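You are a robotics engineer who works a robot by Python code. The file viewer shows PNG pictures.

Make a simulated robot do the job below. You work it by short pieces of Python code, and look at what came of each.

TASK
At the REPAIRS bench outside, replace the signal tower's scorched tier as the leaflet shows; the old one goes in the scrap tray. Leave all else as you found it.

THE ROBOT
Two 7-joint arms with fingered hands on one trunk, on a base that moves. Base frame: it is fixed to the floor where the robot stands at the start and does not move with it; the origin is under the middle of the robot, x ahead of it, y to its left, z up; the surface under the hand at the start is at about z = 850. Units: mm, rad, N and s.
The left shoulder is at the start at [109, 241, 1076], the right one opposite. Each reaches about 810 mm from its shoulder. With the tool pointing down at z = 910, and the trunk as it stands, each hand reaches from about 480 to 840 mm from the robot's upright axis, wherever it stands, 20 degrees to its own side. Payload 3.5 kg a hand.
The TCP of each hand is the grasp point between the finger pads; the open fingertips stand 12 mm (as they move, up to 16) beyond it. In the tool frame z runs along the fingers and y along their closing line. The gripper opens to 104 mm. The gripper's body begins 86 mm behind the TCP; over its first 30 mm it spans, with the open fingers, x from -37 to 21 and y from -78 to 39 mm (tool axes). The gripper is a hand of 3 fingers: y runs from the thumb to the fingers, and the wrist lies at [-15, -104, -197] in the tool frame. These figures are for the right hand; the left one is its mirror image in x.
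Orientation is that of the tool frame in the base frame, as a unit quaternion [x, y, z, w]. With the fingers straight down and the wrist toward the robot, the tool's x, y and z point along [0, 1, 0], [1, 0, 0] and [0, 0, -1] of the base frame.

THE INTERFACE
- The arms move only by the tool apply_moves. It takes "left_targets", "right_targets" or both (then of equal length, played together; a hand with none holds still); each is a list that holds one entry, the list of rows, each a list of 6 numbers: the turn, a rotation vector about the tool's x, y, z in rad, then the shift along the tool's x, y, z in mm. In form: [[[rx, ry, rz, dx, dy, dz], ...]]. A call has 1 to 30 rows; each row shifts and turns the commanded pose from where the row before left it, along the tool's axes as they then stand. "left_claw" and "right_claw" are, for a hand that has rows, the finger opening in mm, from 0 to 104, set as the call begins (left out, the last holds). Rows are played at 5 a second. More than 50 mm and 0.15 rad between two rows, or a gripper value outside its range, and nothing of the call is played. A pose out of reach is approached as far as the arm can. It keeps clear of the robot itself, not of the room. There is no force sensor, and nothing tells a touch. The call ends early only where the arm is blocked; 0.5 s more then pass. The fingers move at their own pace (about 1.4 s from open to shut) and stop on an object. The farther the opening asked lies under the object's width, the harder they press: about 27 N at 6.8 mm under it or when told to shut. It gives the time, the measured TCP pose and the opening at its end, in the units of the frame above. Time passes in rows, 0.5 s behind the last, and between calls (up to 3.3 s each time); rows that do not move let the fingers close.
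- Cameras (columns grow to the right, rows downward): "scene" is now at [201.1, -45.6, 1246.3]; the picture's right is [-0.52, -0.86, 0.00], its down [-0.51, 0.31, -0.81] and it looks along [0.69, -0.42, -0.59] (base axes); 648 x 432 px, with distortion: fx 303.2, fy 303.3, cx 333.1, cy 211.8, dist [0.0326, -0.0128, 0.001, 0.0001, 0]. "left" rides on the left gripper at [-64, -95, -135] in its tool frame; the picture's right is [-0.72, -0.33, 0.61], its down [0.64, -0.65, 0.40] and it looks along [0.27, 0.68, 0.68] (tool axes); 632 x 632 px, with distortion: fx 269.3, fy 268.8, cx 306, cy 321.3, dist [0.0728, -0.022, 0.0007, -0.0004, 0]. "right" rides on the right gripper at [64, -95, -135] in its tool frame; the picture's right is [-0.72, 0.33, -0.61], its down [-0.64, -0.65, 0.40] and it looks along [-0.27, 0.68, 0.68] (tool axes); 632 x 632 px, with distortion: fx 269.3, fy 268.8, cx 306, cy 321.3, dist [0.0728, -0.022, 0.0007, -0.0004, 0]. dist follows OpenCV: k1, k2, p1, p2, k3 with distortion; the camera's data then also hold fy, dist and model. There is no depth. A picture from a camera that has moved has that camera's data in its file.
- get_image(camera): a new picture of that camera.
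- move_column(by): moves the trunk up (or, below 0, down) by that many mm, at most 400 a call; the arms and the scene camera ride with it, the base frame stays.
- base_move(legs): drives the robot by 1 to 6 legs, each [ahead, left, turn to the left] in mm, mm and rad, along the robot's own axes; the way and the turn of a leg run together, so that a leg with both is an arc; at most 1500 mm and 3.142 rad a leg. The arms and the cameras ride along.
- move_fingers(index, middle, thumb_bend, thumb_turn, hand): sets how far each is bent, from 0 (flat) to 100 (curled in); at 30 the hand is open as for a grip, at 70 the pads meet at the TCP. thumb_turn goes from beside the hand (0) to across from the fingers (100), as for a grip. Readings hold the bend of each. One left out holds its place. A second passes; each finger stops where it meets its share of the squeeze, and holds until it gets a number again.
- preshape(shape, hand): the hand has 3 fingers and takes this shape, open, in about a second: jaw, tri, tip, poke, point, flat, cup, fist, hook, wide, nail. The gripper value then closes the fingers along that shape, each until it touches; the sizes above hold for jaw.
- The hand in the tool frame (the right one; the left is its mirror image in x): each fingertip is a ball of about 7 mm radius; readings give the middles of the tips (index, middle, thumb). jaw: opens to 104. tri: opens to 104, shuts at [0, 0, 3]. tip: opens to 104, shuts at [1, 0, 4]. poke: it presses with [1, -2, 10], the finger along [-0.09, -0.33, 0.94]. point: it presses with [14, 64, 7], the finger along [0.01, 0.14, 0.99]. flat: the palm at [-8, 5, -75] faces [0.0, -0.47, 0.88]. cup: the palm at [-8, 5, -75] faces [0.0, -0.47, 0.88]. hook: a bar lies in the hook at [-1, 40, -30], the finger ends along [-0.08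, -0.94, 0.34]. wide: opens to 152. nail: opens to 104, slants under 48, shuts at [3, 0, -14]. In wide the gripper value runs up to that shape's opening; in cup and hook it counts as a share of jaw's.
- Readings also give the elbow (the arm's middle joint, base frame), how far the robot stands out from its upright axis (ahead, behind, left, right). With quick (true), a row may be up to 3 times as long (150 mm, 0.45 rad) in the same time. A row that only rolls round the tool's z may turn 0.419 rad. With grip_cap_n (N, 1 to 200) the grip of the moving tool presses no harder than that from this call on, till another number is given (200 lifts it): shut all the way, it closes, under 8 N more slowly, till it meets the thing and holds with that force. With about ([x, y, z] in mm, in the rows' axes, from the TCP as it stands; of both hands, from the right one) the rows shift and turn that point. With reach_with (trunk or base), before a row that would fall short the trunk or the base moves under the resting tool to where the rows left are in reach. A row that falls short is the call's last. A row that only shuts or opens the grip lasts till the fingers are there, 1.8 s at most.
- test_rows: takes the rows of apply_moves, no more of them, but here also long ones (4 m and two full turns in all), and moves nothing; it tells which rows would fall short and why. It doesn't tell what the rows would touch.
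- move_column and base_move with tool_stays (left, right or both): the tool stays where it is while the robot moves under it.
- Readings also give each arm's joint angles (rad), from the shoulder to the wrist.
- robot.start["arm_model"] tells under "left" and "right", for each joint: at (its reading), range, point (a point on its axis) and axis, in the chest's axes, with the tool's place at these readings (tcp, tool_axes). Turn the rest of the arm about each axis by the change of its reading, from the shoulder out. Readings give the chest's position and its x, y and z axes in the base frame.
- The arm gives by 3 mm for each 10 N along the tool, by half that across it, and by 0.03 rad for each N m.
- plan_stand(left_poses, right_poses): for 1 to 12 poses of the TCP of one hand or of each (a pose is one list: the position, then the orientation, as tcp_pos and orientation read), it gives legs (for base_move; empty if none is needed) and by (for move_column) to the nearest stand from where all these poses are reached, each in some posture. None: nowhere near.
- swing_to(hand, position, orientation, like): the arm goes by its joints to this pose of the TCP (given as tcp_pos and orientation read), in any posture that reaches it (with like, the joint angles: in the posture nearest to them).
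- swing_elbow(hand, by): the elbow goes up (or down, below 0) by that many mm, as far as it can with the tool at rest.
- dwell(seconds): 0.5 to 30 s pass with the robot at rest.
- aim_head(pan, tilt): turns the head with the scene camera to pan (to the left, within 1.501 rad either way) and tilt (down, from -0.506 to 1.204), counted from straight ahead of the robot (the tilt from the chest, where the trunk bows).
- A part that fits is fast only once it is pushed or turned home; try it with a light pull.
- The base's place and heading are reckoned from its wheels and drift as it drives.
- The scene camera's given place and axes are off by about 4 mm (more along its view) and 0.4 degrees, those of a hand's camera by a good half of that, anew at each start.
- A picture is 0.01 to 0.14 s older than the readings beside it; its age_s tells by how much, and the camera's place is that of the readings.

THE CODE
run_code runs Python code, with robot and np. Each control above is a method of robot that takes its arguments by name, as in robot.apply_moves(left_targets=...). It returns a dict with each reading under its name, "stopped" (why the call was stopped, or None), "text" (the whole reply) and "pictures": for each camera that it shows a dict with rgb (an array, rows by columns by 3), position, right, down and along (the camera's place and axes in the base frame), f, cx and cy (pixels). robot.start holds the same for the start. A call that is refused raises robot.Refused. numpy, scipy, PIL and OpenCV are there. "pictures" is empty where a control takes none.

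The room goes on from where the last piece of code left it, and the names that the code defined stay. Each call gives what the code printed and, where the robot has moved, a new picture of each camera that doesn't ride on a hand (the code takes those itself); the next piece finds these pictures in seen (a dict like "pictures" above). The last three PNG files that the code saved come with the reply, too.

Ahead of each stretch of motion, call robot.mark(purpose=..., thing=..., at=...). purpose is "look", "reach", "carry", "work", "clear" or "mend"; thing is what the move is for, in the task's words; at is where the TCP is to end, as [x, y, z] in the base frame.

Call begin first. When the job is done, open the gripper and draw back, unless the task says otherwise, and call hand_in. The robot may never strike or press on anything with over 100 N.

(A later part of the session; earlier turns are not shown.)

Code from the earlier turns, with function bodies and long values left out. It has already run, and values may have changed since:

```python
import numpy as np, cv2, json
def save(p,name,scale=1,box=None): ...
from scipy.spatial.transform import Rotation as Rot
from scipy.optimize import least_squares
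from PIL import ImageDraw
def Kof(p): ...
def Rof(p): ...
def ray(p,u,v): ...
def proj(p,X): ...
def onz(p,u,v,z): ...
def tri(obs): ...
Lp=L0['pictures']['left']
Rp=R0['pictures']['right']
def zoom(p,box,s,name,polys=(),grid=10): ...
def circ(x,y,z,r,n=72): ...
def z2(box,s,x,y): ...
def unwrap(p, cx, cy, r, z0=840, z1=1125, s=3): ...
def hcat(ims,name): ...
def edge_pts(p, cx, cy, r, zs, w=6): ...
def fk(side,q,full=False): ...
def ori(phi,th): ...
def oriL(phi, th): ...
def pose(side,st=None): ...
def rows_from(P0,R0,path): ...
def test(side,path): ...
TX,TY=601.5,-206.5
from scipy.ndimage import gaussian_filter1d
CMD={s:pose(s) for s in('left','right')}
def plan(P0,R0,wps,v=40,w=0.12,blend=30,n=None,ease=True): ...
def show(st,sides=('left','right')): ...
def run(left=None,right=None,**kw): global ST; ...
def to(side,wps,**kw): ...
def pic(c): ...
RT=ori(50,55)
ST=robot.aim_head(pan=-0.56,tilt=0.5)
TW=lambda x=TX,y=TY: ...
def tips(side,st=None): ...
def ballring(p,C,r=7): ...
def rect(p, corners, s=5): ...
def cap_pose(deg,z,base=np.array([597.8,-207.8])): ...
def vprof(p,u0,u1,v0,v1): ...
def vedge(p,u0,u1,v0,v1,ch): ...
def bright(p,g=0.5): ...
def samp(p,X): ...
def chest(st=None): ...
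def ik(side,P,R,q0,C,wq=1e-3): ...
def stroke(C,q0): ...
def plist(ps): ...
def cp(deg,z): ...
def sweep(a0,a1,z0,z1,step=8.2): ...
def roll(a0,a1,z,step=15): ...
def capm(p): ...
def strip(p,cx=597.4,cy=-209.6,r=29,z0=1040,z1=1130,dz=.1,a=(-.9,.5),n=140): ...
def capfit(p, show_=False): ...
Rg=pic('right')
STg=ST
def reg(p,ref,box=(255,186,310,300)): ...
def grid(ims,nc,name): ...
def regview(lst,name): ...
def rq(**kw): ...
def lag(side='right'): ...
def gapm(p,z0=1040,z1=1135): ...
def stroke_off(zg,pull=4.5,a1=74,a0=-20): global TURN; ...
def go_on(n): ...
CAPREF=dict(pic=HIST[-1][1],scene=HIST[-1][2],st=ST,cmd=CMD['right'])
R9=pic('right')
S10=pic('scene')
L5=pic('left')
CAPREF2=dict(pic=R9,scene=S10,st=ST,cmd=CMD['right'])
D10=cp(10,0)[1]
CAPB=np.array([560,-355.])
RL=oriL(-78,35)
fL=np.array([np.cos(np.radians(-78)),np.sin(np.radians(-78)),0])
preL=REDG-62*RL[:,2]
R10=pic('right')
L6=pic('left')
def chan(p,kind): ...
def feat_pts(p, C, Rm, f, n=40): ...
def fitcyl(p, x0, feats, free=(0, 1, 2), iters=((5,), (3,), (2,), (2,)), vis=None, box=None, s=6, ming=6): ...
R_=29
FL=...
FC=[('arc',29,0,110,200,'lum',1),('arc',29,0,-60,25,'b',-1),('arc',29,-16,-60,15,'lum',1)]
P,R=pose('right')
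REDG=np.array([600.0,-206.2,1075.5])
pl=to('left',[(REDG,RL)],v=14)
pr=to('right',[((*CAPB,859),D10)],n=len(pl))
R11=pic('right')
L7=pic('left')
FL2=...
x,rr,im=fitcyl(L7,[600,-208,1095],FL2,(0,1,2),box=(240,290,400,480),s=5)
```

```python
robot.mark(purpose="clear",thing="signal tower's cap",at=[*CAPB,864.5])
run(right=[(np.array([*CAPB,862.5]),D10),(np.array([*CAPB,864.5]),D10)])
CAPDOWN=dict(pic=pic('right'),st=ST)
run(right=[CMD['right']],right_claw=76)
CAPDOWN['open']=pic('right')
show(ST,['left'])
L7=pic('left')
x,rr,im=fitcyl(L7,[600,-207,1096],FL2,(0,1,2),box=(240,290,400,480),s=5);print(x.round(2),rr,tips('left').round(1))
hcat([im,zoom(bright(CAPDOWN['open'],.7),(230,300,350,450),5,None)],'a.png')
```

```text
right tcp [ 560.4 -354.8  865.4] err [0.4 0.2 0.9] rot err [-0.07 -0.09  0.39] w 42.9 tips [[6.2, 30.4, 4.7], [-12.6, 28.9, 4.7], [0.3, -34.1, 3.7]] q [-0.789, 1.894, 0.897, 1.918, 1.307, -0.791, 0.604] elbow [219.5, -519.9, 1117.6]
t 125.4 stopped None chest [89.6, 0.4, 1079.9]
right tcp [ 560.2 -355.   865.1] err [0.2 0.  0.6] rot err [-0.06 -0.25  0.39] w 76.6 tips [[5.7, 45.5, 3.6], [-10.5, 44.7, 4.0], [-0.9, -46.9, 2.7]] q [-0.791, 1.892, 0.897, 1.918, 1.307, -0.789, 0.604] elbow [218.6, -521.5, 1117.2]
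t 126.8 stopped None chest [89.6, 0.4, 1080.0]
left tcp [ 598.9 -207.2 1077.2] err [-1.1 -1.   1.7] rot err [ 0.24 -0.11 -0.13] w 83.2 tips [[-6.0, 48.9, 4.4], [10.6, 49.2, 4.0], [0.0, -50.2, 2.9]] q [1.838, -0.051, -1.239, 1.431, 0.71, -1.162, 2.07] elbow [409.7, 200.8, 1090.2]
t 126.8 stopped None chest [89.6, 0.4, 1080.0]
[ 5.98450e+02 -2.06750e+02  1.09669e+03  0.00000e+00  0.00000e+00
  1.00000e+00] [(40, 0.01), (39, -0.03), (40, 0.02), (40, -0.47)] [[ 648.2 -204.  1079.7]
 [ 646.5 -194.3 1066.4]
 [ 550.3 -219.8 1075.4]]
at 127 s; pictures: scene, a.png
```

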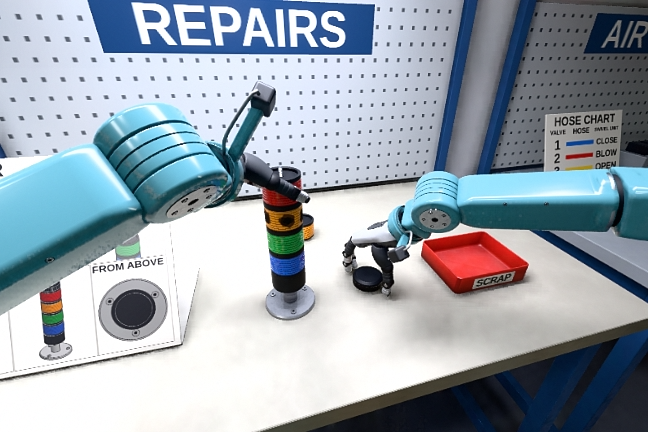

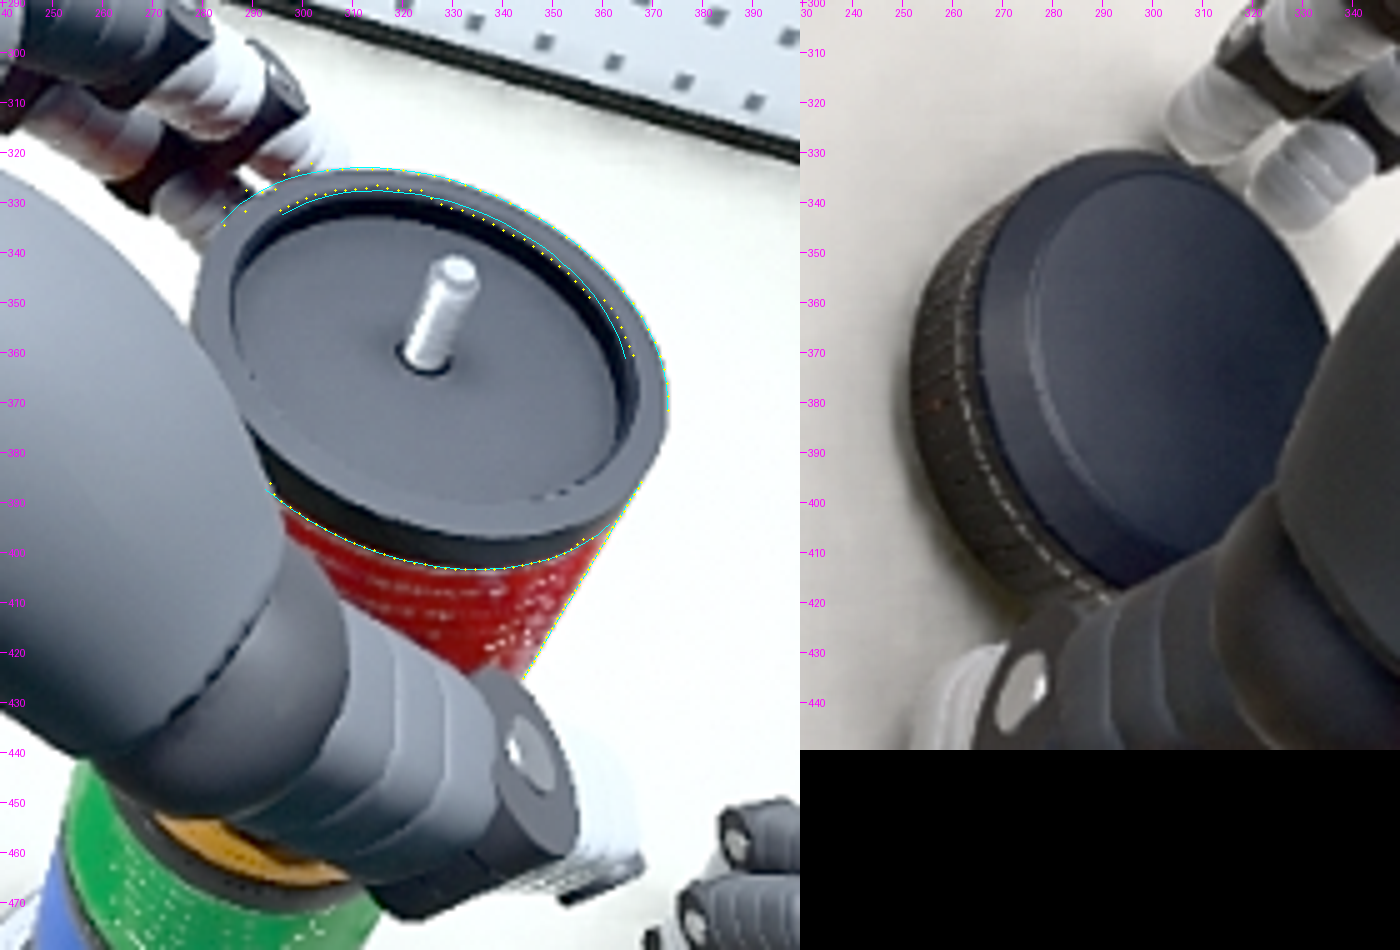

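```python
def mount(p,side,st):
    P,R=pose(side,st);return R.T@(p['position']-P),Rof(p)@R
mr=[mount(Rp,'right',robot.start),mount(Rg,'right',STg),mount(CAPREF['pic'],'right',CAPREF['st']),mount(R9,'right',CAPREF2['st']),mount(CAPDOWN['pic'],'right',CAPDOWN['st']),mount(CAPDOWN['open'],'right',ST)]
ml=[mount(Lp,'left',robot.start),mount(L7,'left',ST),mount(L5,'left',CAPREF2['st'])]
for m in(mr,ml): print(np.array([a for a,b in m]).round(1),np.mean([b for a,b in m],0).round(4))
def orth(M): U,_,V=np.linalg.svd(M);return U@V
MT={'right':(np.array([64.2,-94.8,-134.8]),orth(np.mean([b for a,b in mr],0))),'left':(np.array([-64.2,-94.8,-134.8]),orth(np.mean([b for a,b in ml],0)))}
def tp(p,side,R=None,P=(0,0,0)):
    R=CMD[side][1] if R is None else R
    q=dict(p);q['position']=np.array(P,float)+R@MT[side][0];M=MT[side][1]@R.T;q['right'],q['down'],q['along']=M;return q
x,rr,im=fitcyl(tp(L7,'left'),[0,-1,19],FL2,(0,1,2));print(x.round(2),rr)
x,rr,im=fitcyl(tp(L6,'left'),[10,-52,-15],FL,(0,1,2));print(x.round(2),rr, (x[:3]+preL).round(1))
```

```text
[[  64.8  -94.1 -134.8]
 [  63.9  -95.9 -133.9]
 [  63.5  -96.  -135.8]
 [  64.6  -95.5 -134.2]
 [  65.3  -95.2 -135.4]
 [  65.1  -94.9 -135.6]] [[-0.7186  0.3269 -0.6138]
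 [-0.6414 -0.6525  0.4035]
 [-0.2686  0.6837  0.6786]]
[[ -64.1  -93.3 -135.4]
 [ -62.9  -93.3 -136.2]
 [ -62.3  -94.1 -134.9]] [[-0.7194 -0.3257  0.6136]
 [ 0.6404 -0.6531  0.4041]
 [ 0.2692  0.6836  0.6784]]
[-1.53 -1.76 19.44  0.    0.    1.  ] [(38, -0.0), (39, -0.0), (40, -0.0), (40, -0.45)]
[  8.1  -53.79 -15.72   0.     0.     1.  ] [(40, -0.03), (39, -0.34), (36, 0.31), (23, 0.3), (40, -0.03), (40, -0.02), (40, -0.03), (40, -0.2)] [ 598.6 -208.7 1093.8]
at 127 s; pictures: none, as the robot has not moved
```

```python
REDG=np.array([599.4,-206.2,1075.5])
robot.mark(purpose="reach",thing="red tier",at=REDG.tolist())
WAITR=np.array([560,-335,1060.])
pr=to('right',[((*CAPB,915),D10),(WAITR,ori(62,62))],blend=25,v=32)
print(len(pr))
run(left=[(REDG,RL)],right=pr,left_claw=0,right_claw=84)
L8=pic('left');STL8=ST
x,rr,im=fitcyl(tp(L8,'left'),[0,-1,19],FL2,(0,1,2),box=(240,290,400,480),s=5);print(x.round(2),rr);REDIN=x.copy();im.save('a.png')
```

```text
10
left tcp [ 599.1 -207.4 1077.3] err [-0.3 -1.2  1.8] rot err [ 0.24 -0.11 -0.13] w 46.5 tips [[-6.6, 28.3, 4.1], [11.9, 30.4, 4.2], [-0.2, -35.8, 2.9]] q [1.852, -0.047, -1.258, 1.429, 0.721, -1.15, 2.082] elbow [411.3, 199.5, 1090.0]
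right tcp [ 561.5 -335.7 1060.6] err [ 1.5 -0.7  0.6] rot err [-0.09  0.   -0.  ] w 84.3 tips [[5.7, 48.5, 3.8], [-11.8, 49.7, 4.5], [-0.2, -49.3, 3.1]] q [-0.438, 1.857, 1.077, 1.958, 1.477, -1.155, 1.354] elbow [189.5, -520.2, 1148.6]
t 129.2 stopped None chest [90.4, -0.8, 1081.4]
[-2.02 -0.51 20.05  0.    0.    1.  ] [(36, 0.06), (39, 0.04), (31, -0.07), (40, -0.07)]
at 129 s; pictures: scene, a.png
```

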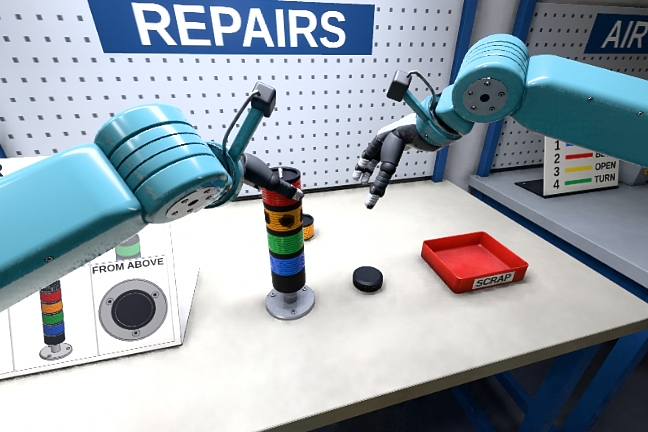

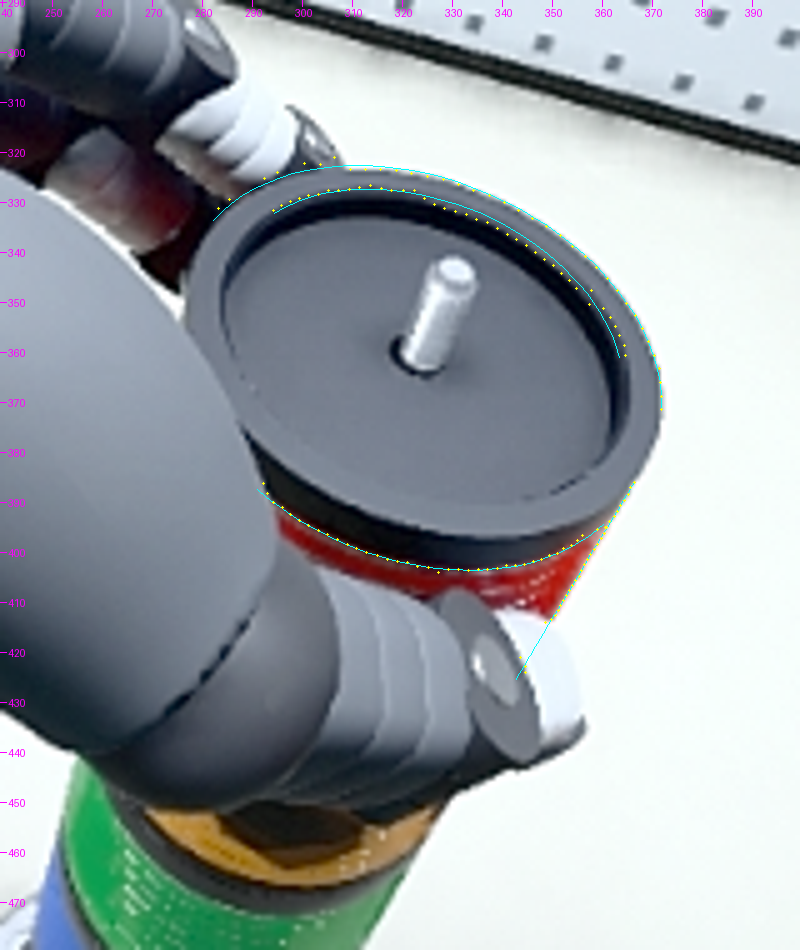

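```python
REDG=np.array([599.4,-206.7,1075.5])
robot.mark(purpose="work",thing="red tier",at=(REDG+[0,0,70]).tolist())
run(left=[(REDG+[0,0,d],RL) for d in(3,7,11)])
if lag('left')[0][2]>-1.5:
    run(left=to('left',[(REDG+[0,0,70],RL)],v=11))
L9=pic('left');S13=pic('scene');R12=pic('right');STL9=ST
x,rr,im=fitcyl(tp(L9,'left'),REDIN[:3],FL2,(0,1,2),box=(240,290,400,520),s=4.5);print(x.round(2),rr)
hcat([im,zoom(bright(S13,.7),(240,100,330,230),8,None)],'a.png');zoom(R12,(60,100,400,440),3,'b.png',grid=20)
```

```text
left tcp [ 599.8 -207.1 1086.1] err [ 0.4 -0.4 -0.4] rot err [ 0.24 -0.11 -0.13] w 44.9 tips [[-6.6, 28.3, 4.1], [11.9, 30.4, 4.2], [-0.2, -35.8, 2.9]] q [1.934, -0.035, -1.328, 1.414, 0.796, -1.105, 2.126] elbow [405.0, 201.7, 1116.8]
t 130.2 stopped None chest [89.5, 0.2, 1082.3]
left tcp [ 598.7 -207.2 1146.3] err [-0.7 -0.5  0.8] rot err [ 0.24 -0.11 -0.13] w 44.7 tips [[-6.6, 28.3, 4.1], [11.9, 30.4, 4.2], [-0.2, -35.8, 2.9]] q [2.185, -0.038, -1.459, 1.307, 1.066, -1.004, 2.131] elbow [385.4, 199.0, 1186.8]
t 131.9 stopped None chest [89.1, 0.1, 1082.9]
[-2.71  0.89 20.78  0.    0.    1.  ] [(23, -0.33), (38, 0.15), (29, -0.05), (40, 0.21)]
at 132 s; pictures: scene, a.png, b.png
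```

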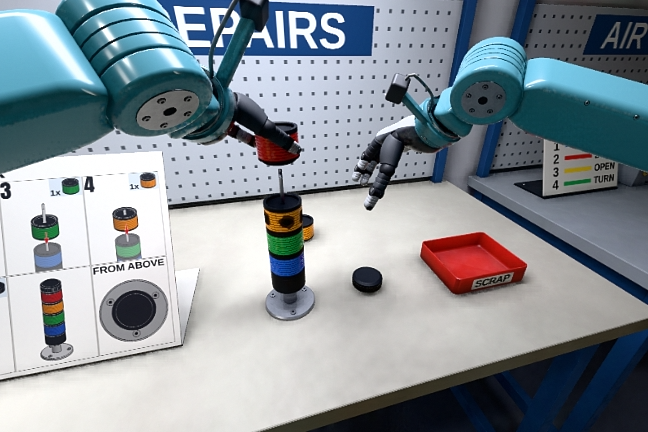

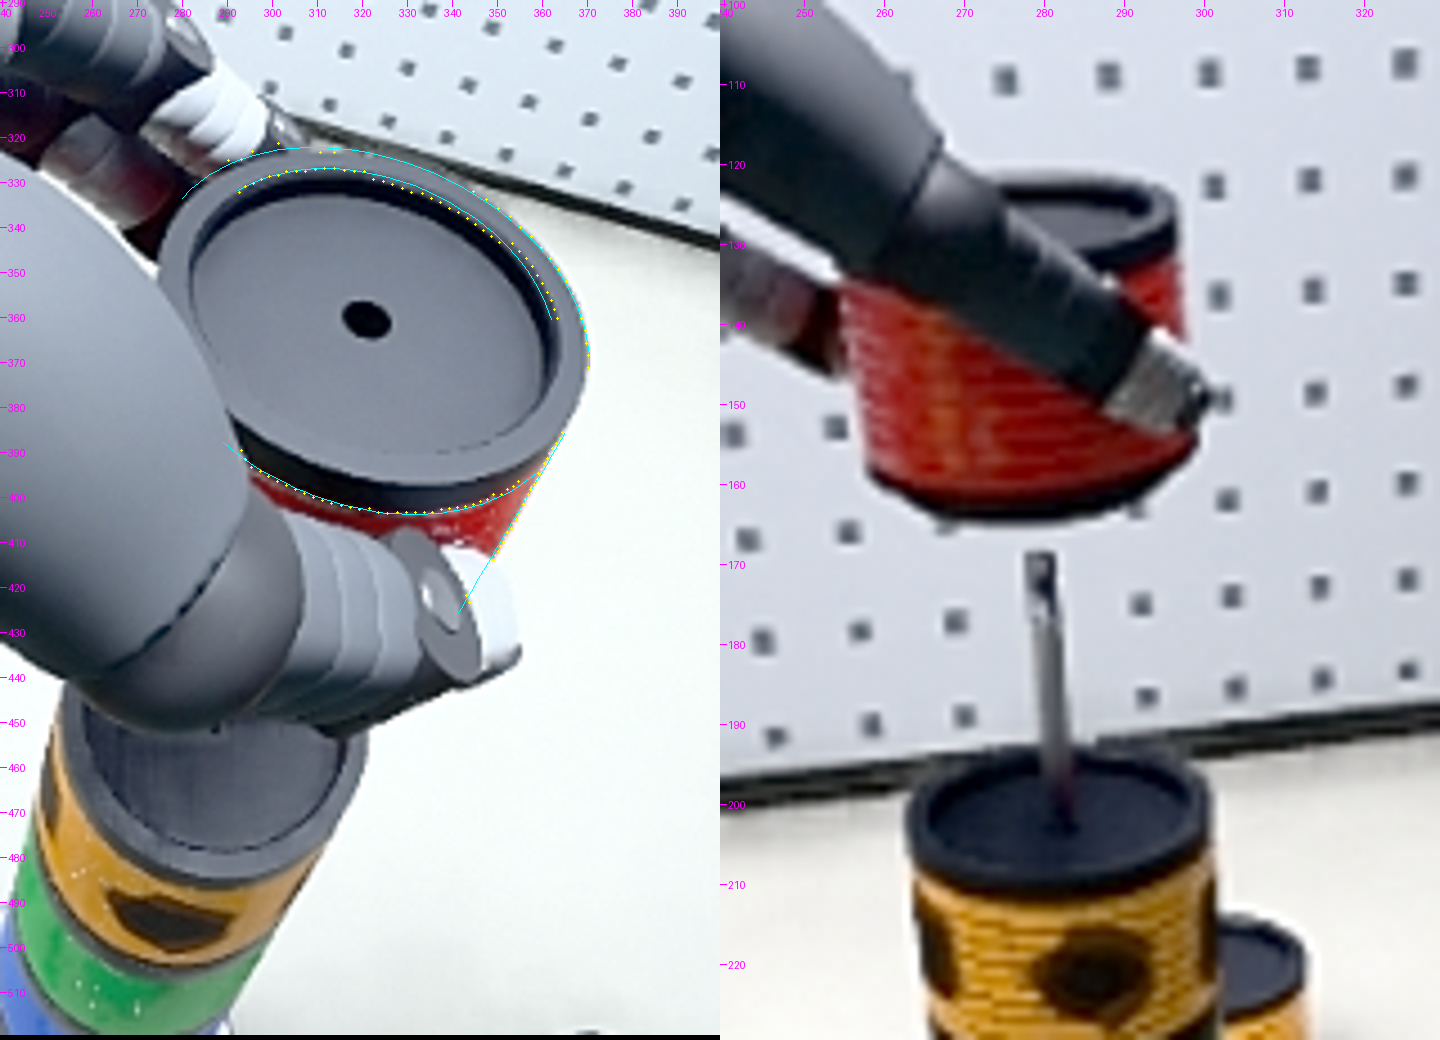

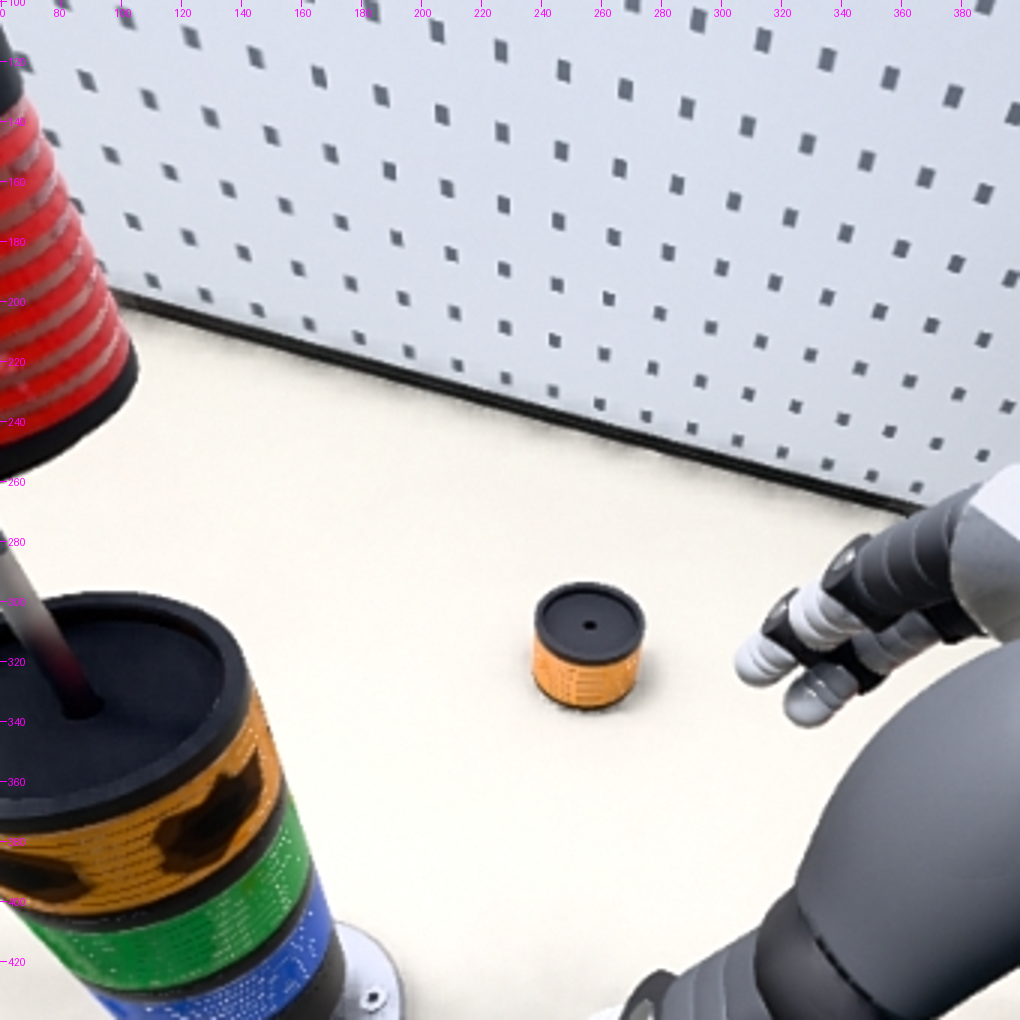

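```python
REDUP=CMD['left'][0].copy()
PARK=np.array([590,0,1150.])
fR=np.array([np.cos(np.radians(50)),np.sin(np.radians(50)),0])
OLDG=np.array([598.3,-208.3,1035.])
preR=OLDG-52*RT[:,2]
pl=to('left',[(PARK,RL)],v=36)
pr=[CMD['right']]*3+to('right',[(preR,RT)],v=24)
print(len(pl),len(pr))
robot.mark(purpose="reach",thing="scorched tier",at=preR.round(1).tolist())
run(left=pl,right=pr)
R13=pic('right');L10=pic('left')
FO=[('arc',R_,0,100,260,'lum',1),('arc',R_,-5.8,-65,-5,'r',1),('sil',R_,-85,-3,-1,'min',1),('arc',24.5,0,110,250,'lum',1)]
x,rr,im=fitcyl(tp(R13,'right',P=preR),[598.3,-208.3,1051.5],FO,(0,1,2),box=(200,300,380,520),s=4.5);print(x.round(2),rr)
im.save('a.png');zoom(L10,(0,0,632,632),1.7,'b.png',grid=50)
```

```text
8 10
left tcp [ 590.9    0.  1150.8] err [0.9 0.  0.8] rot err [ 0.24 -0.11 -0.13] w 44.7 tips [[-6.6, 28.3, 4.1], [11.9, 30.4, 4.2], [-0.2, -35.8, 2.9]] q [2.192, 0.62, -1.424, 1.84, 1.234, -0.983, 1.983] elbow [352.8, 392.7, 1170.4]
right tcp [ 579.4 -230.8 1077.8] err [0.3 0.3 0.2] rot err [-0.04  0.15  0.26] w 84.3 tips [[5.7, 48.5, 3.8], [-11.8, 49.7, 4.5], [-0.2, -49.3, 3.1]] q [-0.476, 2.154, 1.122, 2.063, 1.319, -1.203, 2.019] elbow [249.3, -479.1, 1206.9]
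t 134.2 stopped None chest [90.7, -0.0, 1078.3]
[ 5.9578e+02 -2.0993e+02  1.0570e+03  0.0000e+00  0.0000e+00  1.0000e+00] [(38, 0.25), (40, 0.06), (40, -0.04), (38, -0.53)]
at 134 s; pictures: scene, a.png, b.png
```

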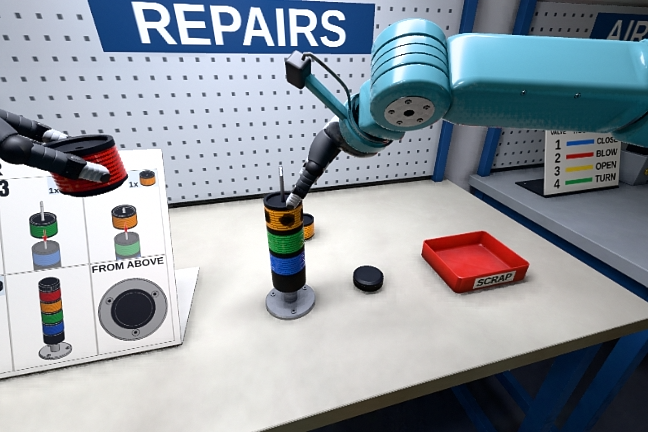

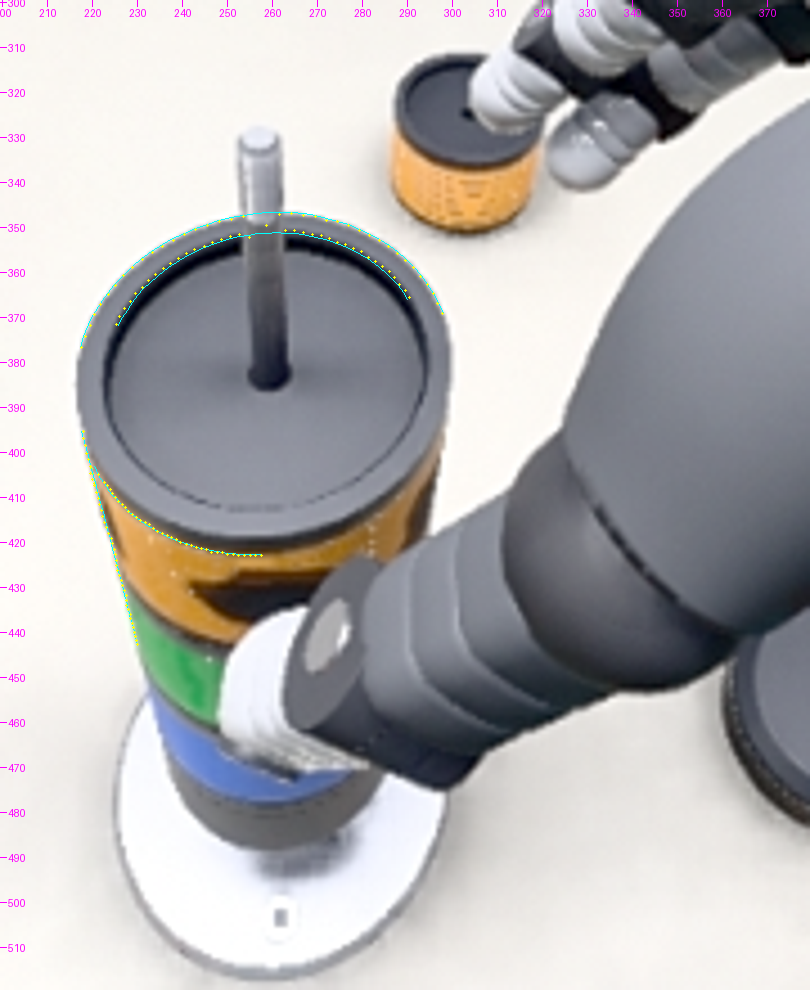

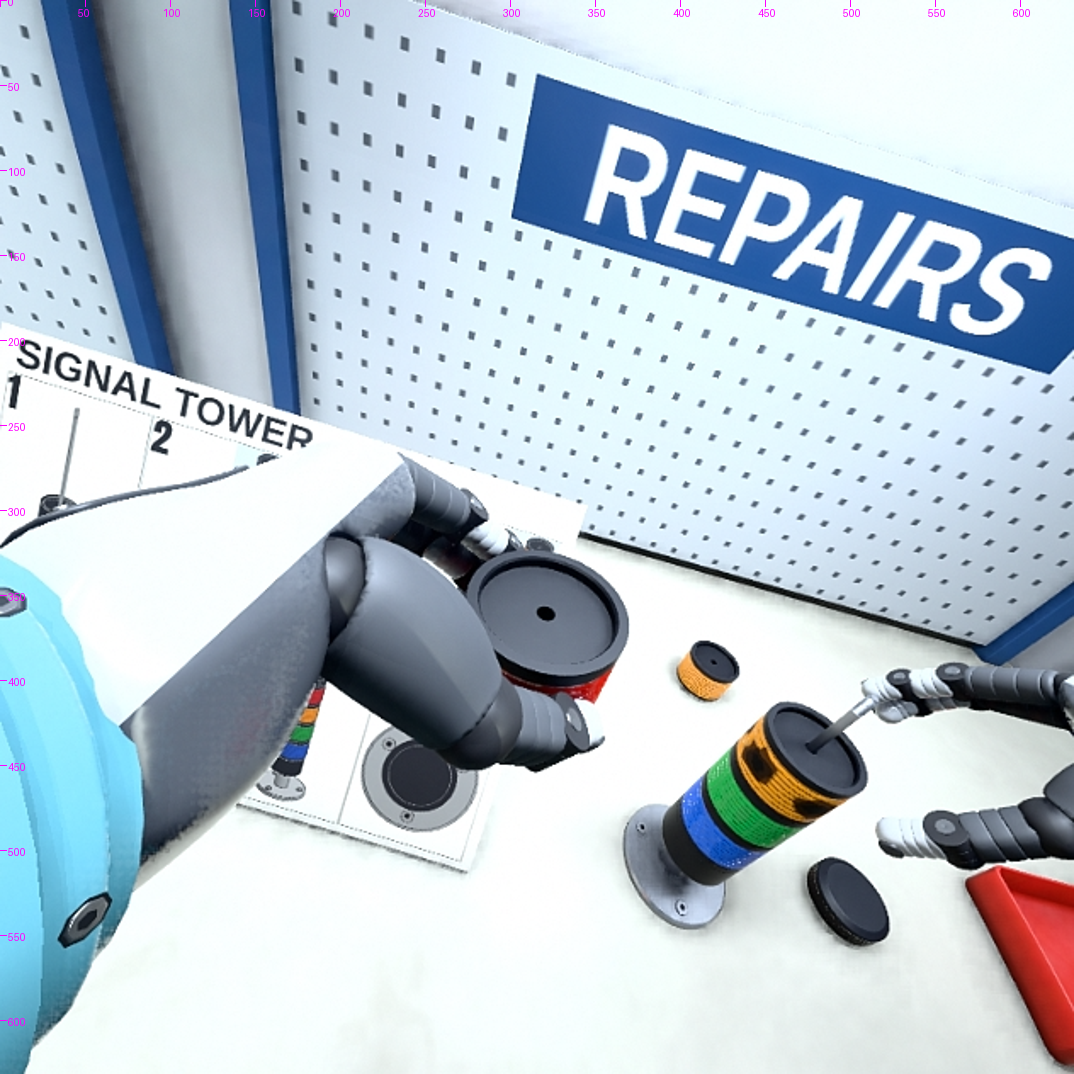

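```python
OLDG=np.array([596.5,-210,1036.])
robot.mark(purpose="reach",thing="scorched tier",at=OLDG.tolist())
run(right=to('right',[(OLDG,RT)],v=14))
R14=pic('right');L11=pic('left')
FO2=[('arc',R_,0,100,180,'lum',1),('arc',R_,0,200,260,'lum',1),('arc',R_,-5.8,-70,-20,'r',1),('sil',R_,-60,-3,-1,'min',1),('arc',24.5,0,110,250,'lum',1)]
x,rr,im=fitcyl(tp(R14,'right'),[0,0,20],FO2,(0,1,2),box=(220,270,380,490),s=4.5);print(x.round(2),rr)
hcat([im,zoom(L11,(400,380,560,540),5,None)],'a.png')
```

```text
right tcp [ 595.4 -210.  1035.4] err [-1.1  0.  -0.6] rot err [0.05 0.15 0.44] w 84.3 tips [[5.7, 48.5, 3.8], [-11.8, 49.7, 4.5], [-0.2, -49.3, 3.1]] q [-0.569, 2.229, 1.075, 2.068, 1.196, -1.134, 2.152] elbow [271.3, -462.4, 1199.0]
t 135.7 stopped None chest [90.8, -0.1, 1078.3]
[-0.51 -0.29 20.91  0.    0.    1.  ] [(25, 0.14), (40, 0.11), (40, 0.02), (40, -0.24), (36, -0.75)]
at 136 s; pictures: scene, a.png
```

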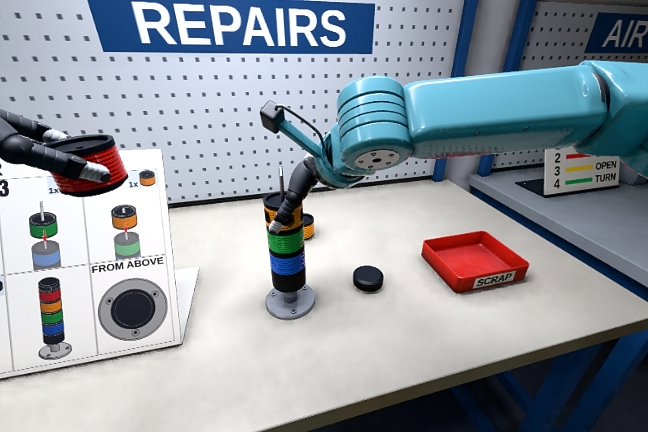

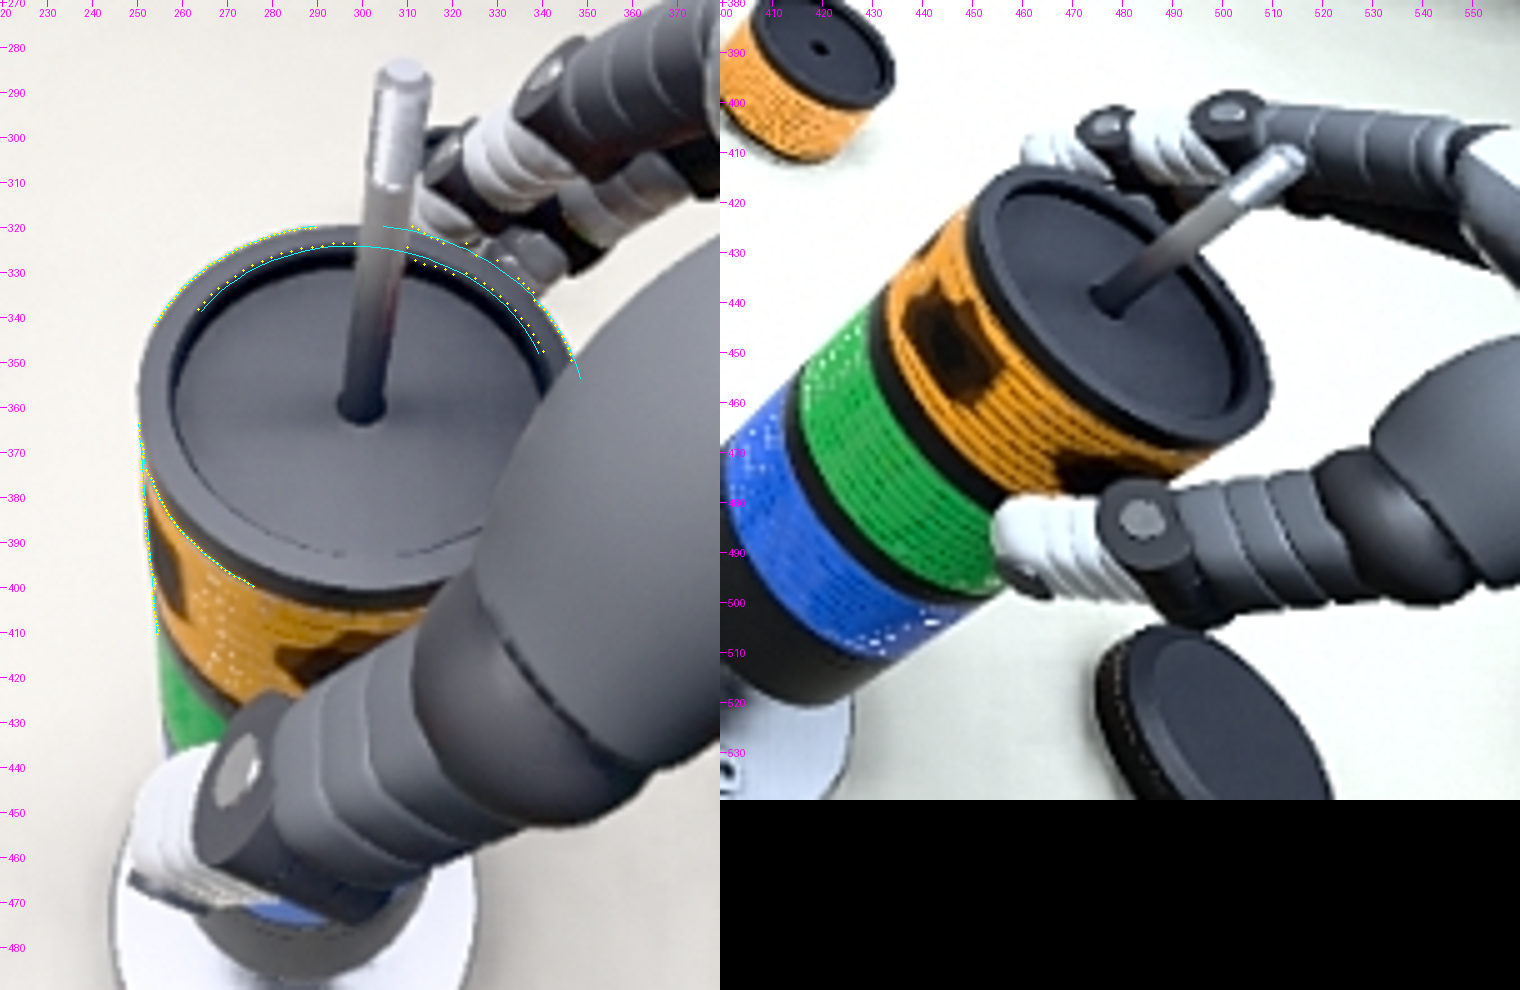

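```python
robot.mark(purpose="work",thing="scorched tier",at=(OLDG+[0,0,92]).tolist())
run(right=[(OLDG,RT)],right_claw=0)
REF0=dict(r=pic('right'),l=pic('left'),s=pic('scene'),st=ST,cmd=CMD['right'])
run(right=[(OLDG+[0,0,d],RT) for d in(3,7,11)])
if lag()[0][2]>-1.8:
    run(right=to('right',[(OLDG+[0,0,92],RT)],v=13))
REF1=dict(r=pic('right'),l=pic('left'),s=pic('scene'),st=ST,cmd=CMD['right'])
FO3=[('arc',R_,0,100,175,'lum',1),('arc',R_,0,215,260,'lum',1),('arc',R_,-5.8,-70,-25,'r',1),('sil',R_,-36,-3,-1,'min',1),('arc',24.3,0,110,250,'lum',1)]
x0,rr,im0=fitcyl(tp(REF0['r'],'right'),[0,0,20],FO3,(0,1,2),box=(220,270,380,490),s=4);print(x0.round(2),rr)
x1,rr,im=fitcyl(tp(REF1['r'],'right'),[0,0,20],FO3,(0,1,2),box=(220,270,380,490),s=4);print(x1.round(2),rr)
hcat([im0,im],'a.png');hcat([zoom(REF1['l'],(400,320,620,540),4,None),zoom(REF1['s'],(240,100,330,250),6,None)],'b.png')
```

```text
right tcp [ 595.2 -210.  1035.7] err [-1.3  0.  -0.3] rot err [-0.05  0.11  0.41] w 45.3 tips [[5.4, 29.6, 4.1], [-11.7, 30.2, 3.6], [0.2, -34.1, 2.5]] q [-0.567, 2.229, 1.075, 2.07, 1.196, -1.136, 2.152] elbow [271.3, -462.4, 1199.0]
t 137.8 stopped None chest [90.7, -0.1, 1078.3]
right tcp [ 597.1 -208.5 1048.5] err [0.6 1.5 1.5] rot err [-0.13  0.19  0.52] w 43.7 tips [[5.4, 29.6, 4.1], [-11.7, 30.2, 3.6], [0.2, -34.1, 2.5]] q [-0.578, 2.229, 1.114, 2.049, 1.22, -1.157, 2.122] elbow [269.9, -463.2, 1206.2]
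t 138.9 stopped None chest [91.6, -0.2, 1080.1]
right tcp [ 596.1 -209.6 1129.4] err [-0.4  0.4  1.4] rot err [0.   0.25 0.45] w 43.3 tips [[5.4, 29.6, 4.1], [-11.7, 30.2, 3.6], [0.2, -34.1, 2.5]] q [-0.476, 2.283, 1.208, 1.887, 1.428, -1.25, 1.944] elbow [261.4, -450.4, 1231.2]
t 140.8 stopped None chest [88.8, -0.4, 1082.5]
[-8.900e-01 -1.000e-02  2.092e+01  0.000e+00  0.000e+00  1.000e+00] [(14, -1.46), (40, 0.17), (39, 0.05), (40, -0.39), (38, -0.85)]
[-1.56 -0.27 21.55  0.    0.    1.  ] [(13, -1.08), (40, 0.14), (40, 0.07), (40, -0.98), (38, -0.39)]
at 141 s; pictures: scene, a.png, b.png
```

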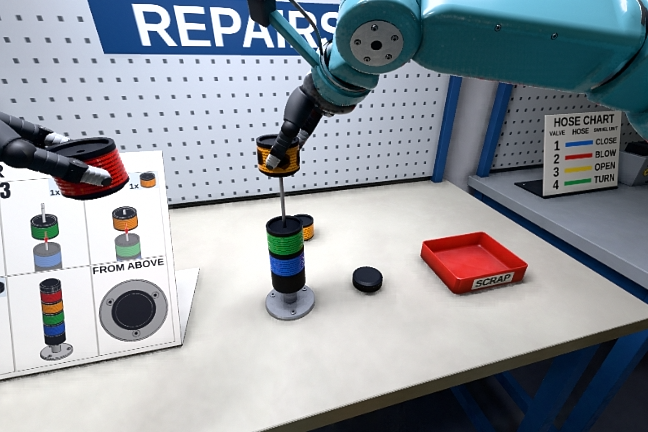

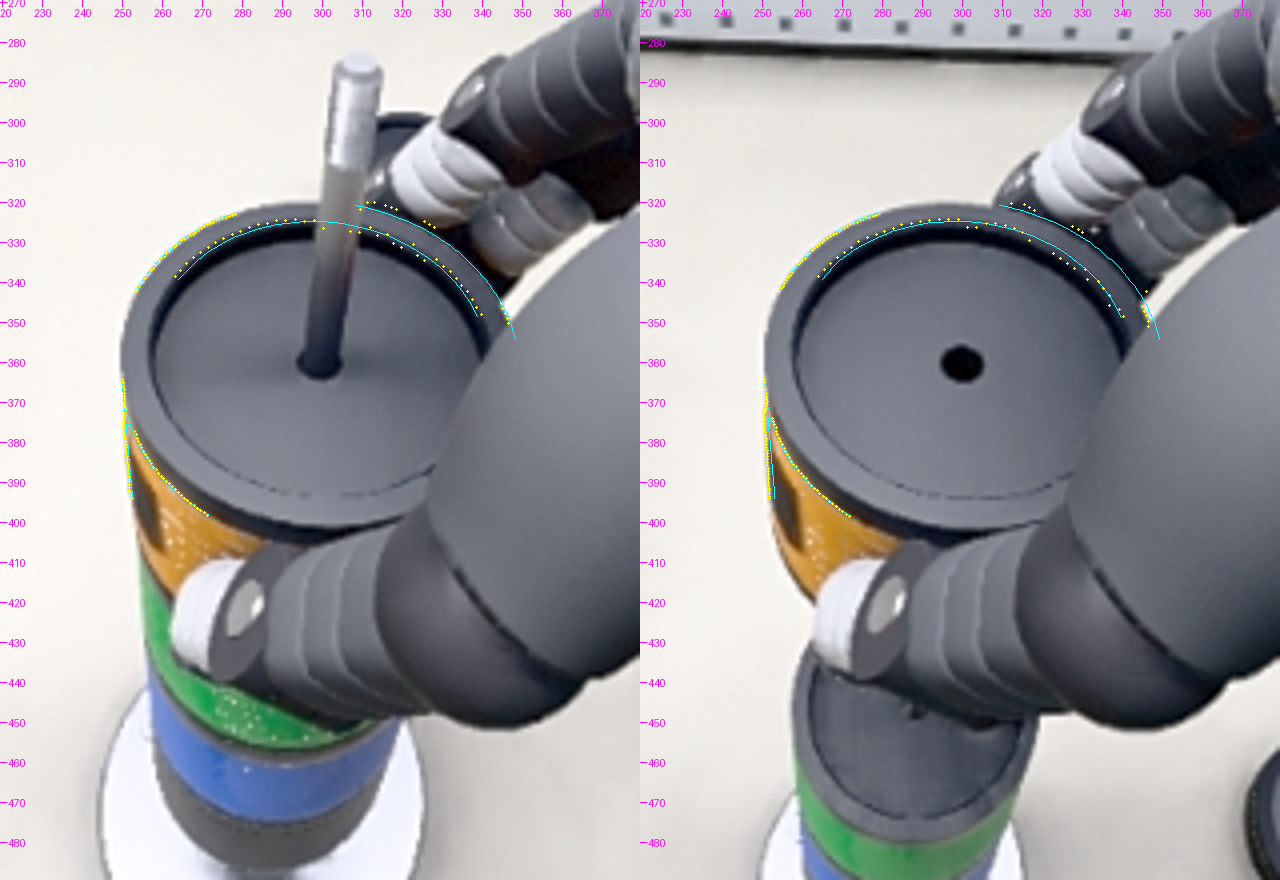

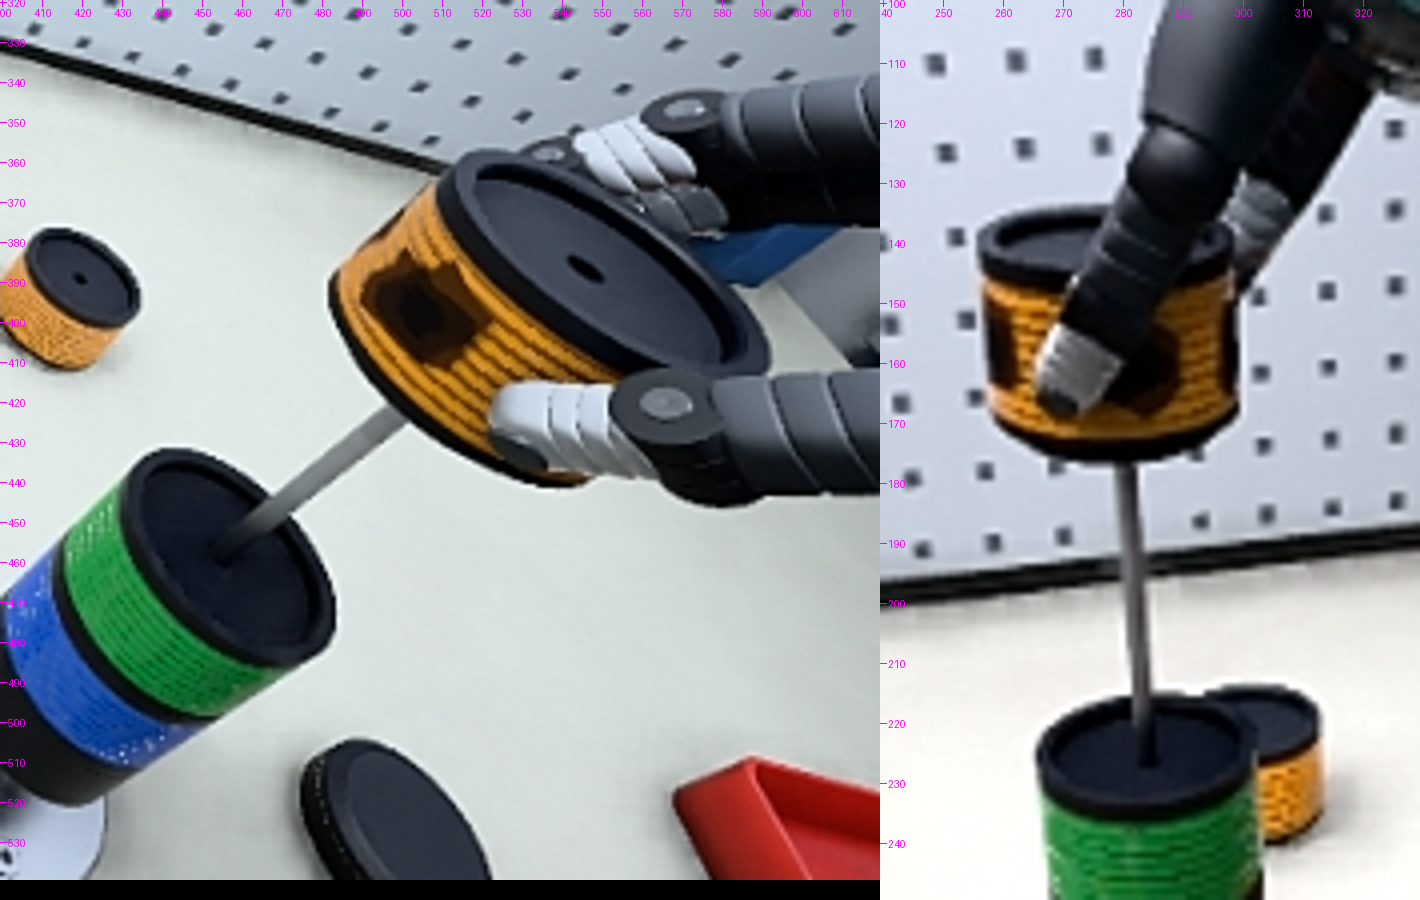

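```python
TRAY=np.array([490,-570.]);RTT=ori(25,55)
pr=to('right',[(OLDG+[0,0,132],RT),((560,-370,1140),ori(42,55)),((*TRAY,990),RTT),((*TRAY,896),RTT)],blend=45,v=36)
pr=[(OLDG+[0,0,100],RT)]+plan(OLDG+[0,0,100],RT,[(OLDG+[0,0,138],RT),((560,-370,1140),ori(42,55)),((*TRAY,990),RTT),((*TRAY,896),RTT)],blend=45,v=36)
print(np.array([p for p,_ in pr]).round())
print(test('right',pr))
robot.mark(purpose="carry",thing="scorched tier",at=[*TRAY,896])
run(right=pr)
R15=pic('right');L12=pic('left');S14=pic('scene')
x,rr,im=fitcyl(tp(R15,'right'),[0,0,20],FO3,(0,1,2,3,4),box=(150,200,450,550),s=3);print(x.round(3),rr)
hcat([im,zoom(S14,(400,200,550,310),5,None)],'a.png')
```

```text
[[ 596. -210. 1136.]
 [ 596. -210. 1150.]
 [ 595. -214. 1165.]
 [ 589. -243. 1167.]
 [ 581. -278. 1160.]
 [ 574. -310. 1153.]
 [ 566. -343. 1145.]
 [ 558. -373. 1133.]
 [ 549. -401. 1117.]
 [ 540. -427. 1097.]
 [ 531. -453. 1078.]
 [ 522. -480. 1058.]
 [ 512. -506. 1038.]
 [ 503. -532. 1018.]
 [ 495. -555.  996.]
 [ 491. -568.  969.]
 [ 490. -570.  937.]
 [ 490. -570.  910.]
 [ 490. -570.  896.]]
every row is in reach
right fingertips at the last pose, as now bent (base frame): [[508.0, -593.0, 895.0], [495.0, -600.0, 885.0], [477.0, -538.0, 893.0]]
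right tcp [ 490.6 -571.   898. ] err [ 0.6 -1.   2. ] rot err [-0.02 -0.06  0.06] w 43.2 tips [[5.4, 29.6, 4.1], [-11.7, 30.2, 3.6], [-0.4, -34.0, 3.5]] q [-0.461, 1.169, 0.888, 1.986, 0.857, -1.093, 1.503] elbow [57.4, -526.6, 989.2]
t 145.1 stopped None chest [89.0, -0.4, 1082.0]
[-2.7420e+00  6.9200e-01  2.2471e+01 -6.0000e-03 -6.8000e-02  1.0000e+00] [(16, -0.31), (0, None), (40, -0.02), (37, 0.03), (23, 0.2)]
at 145 s; pictures: scene, a.png
```

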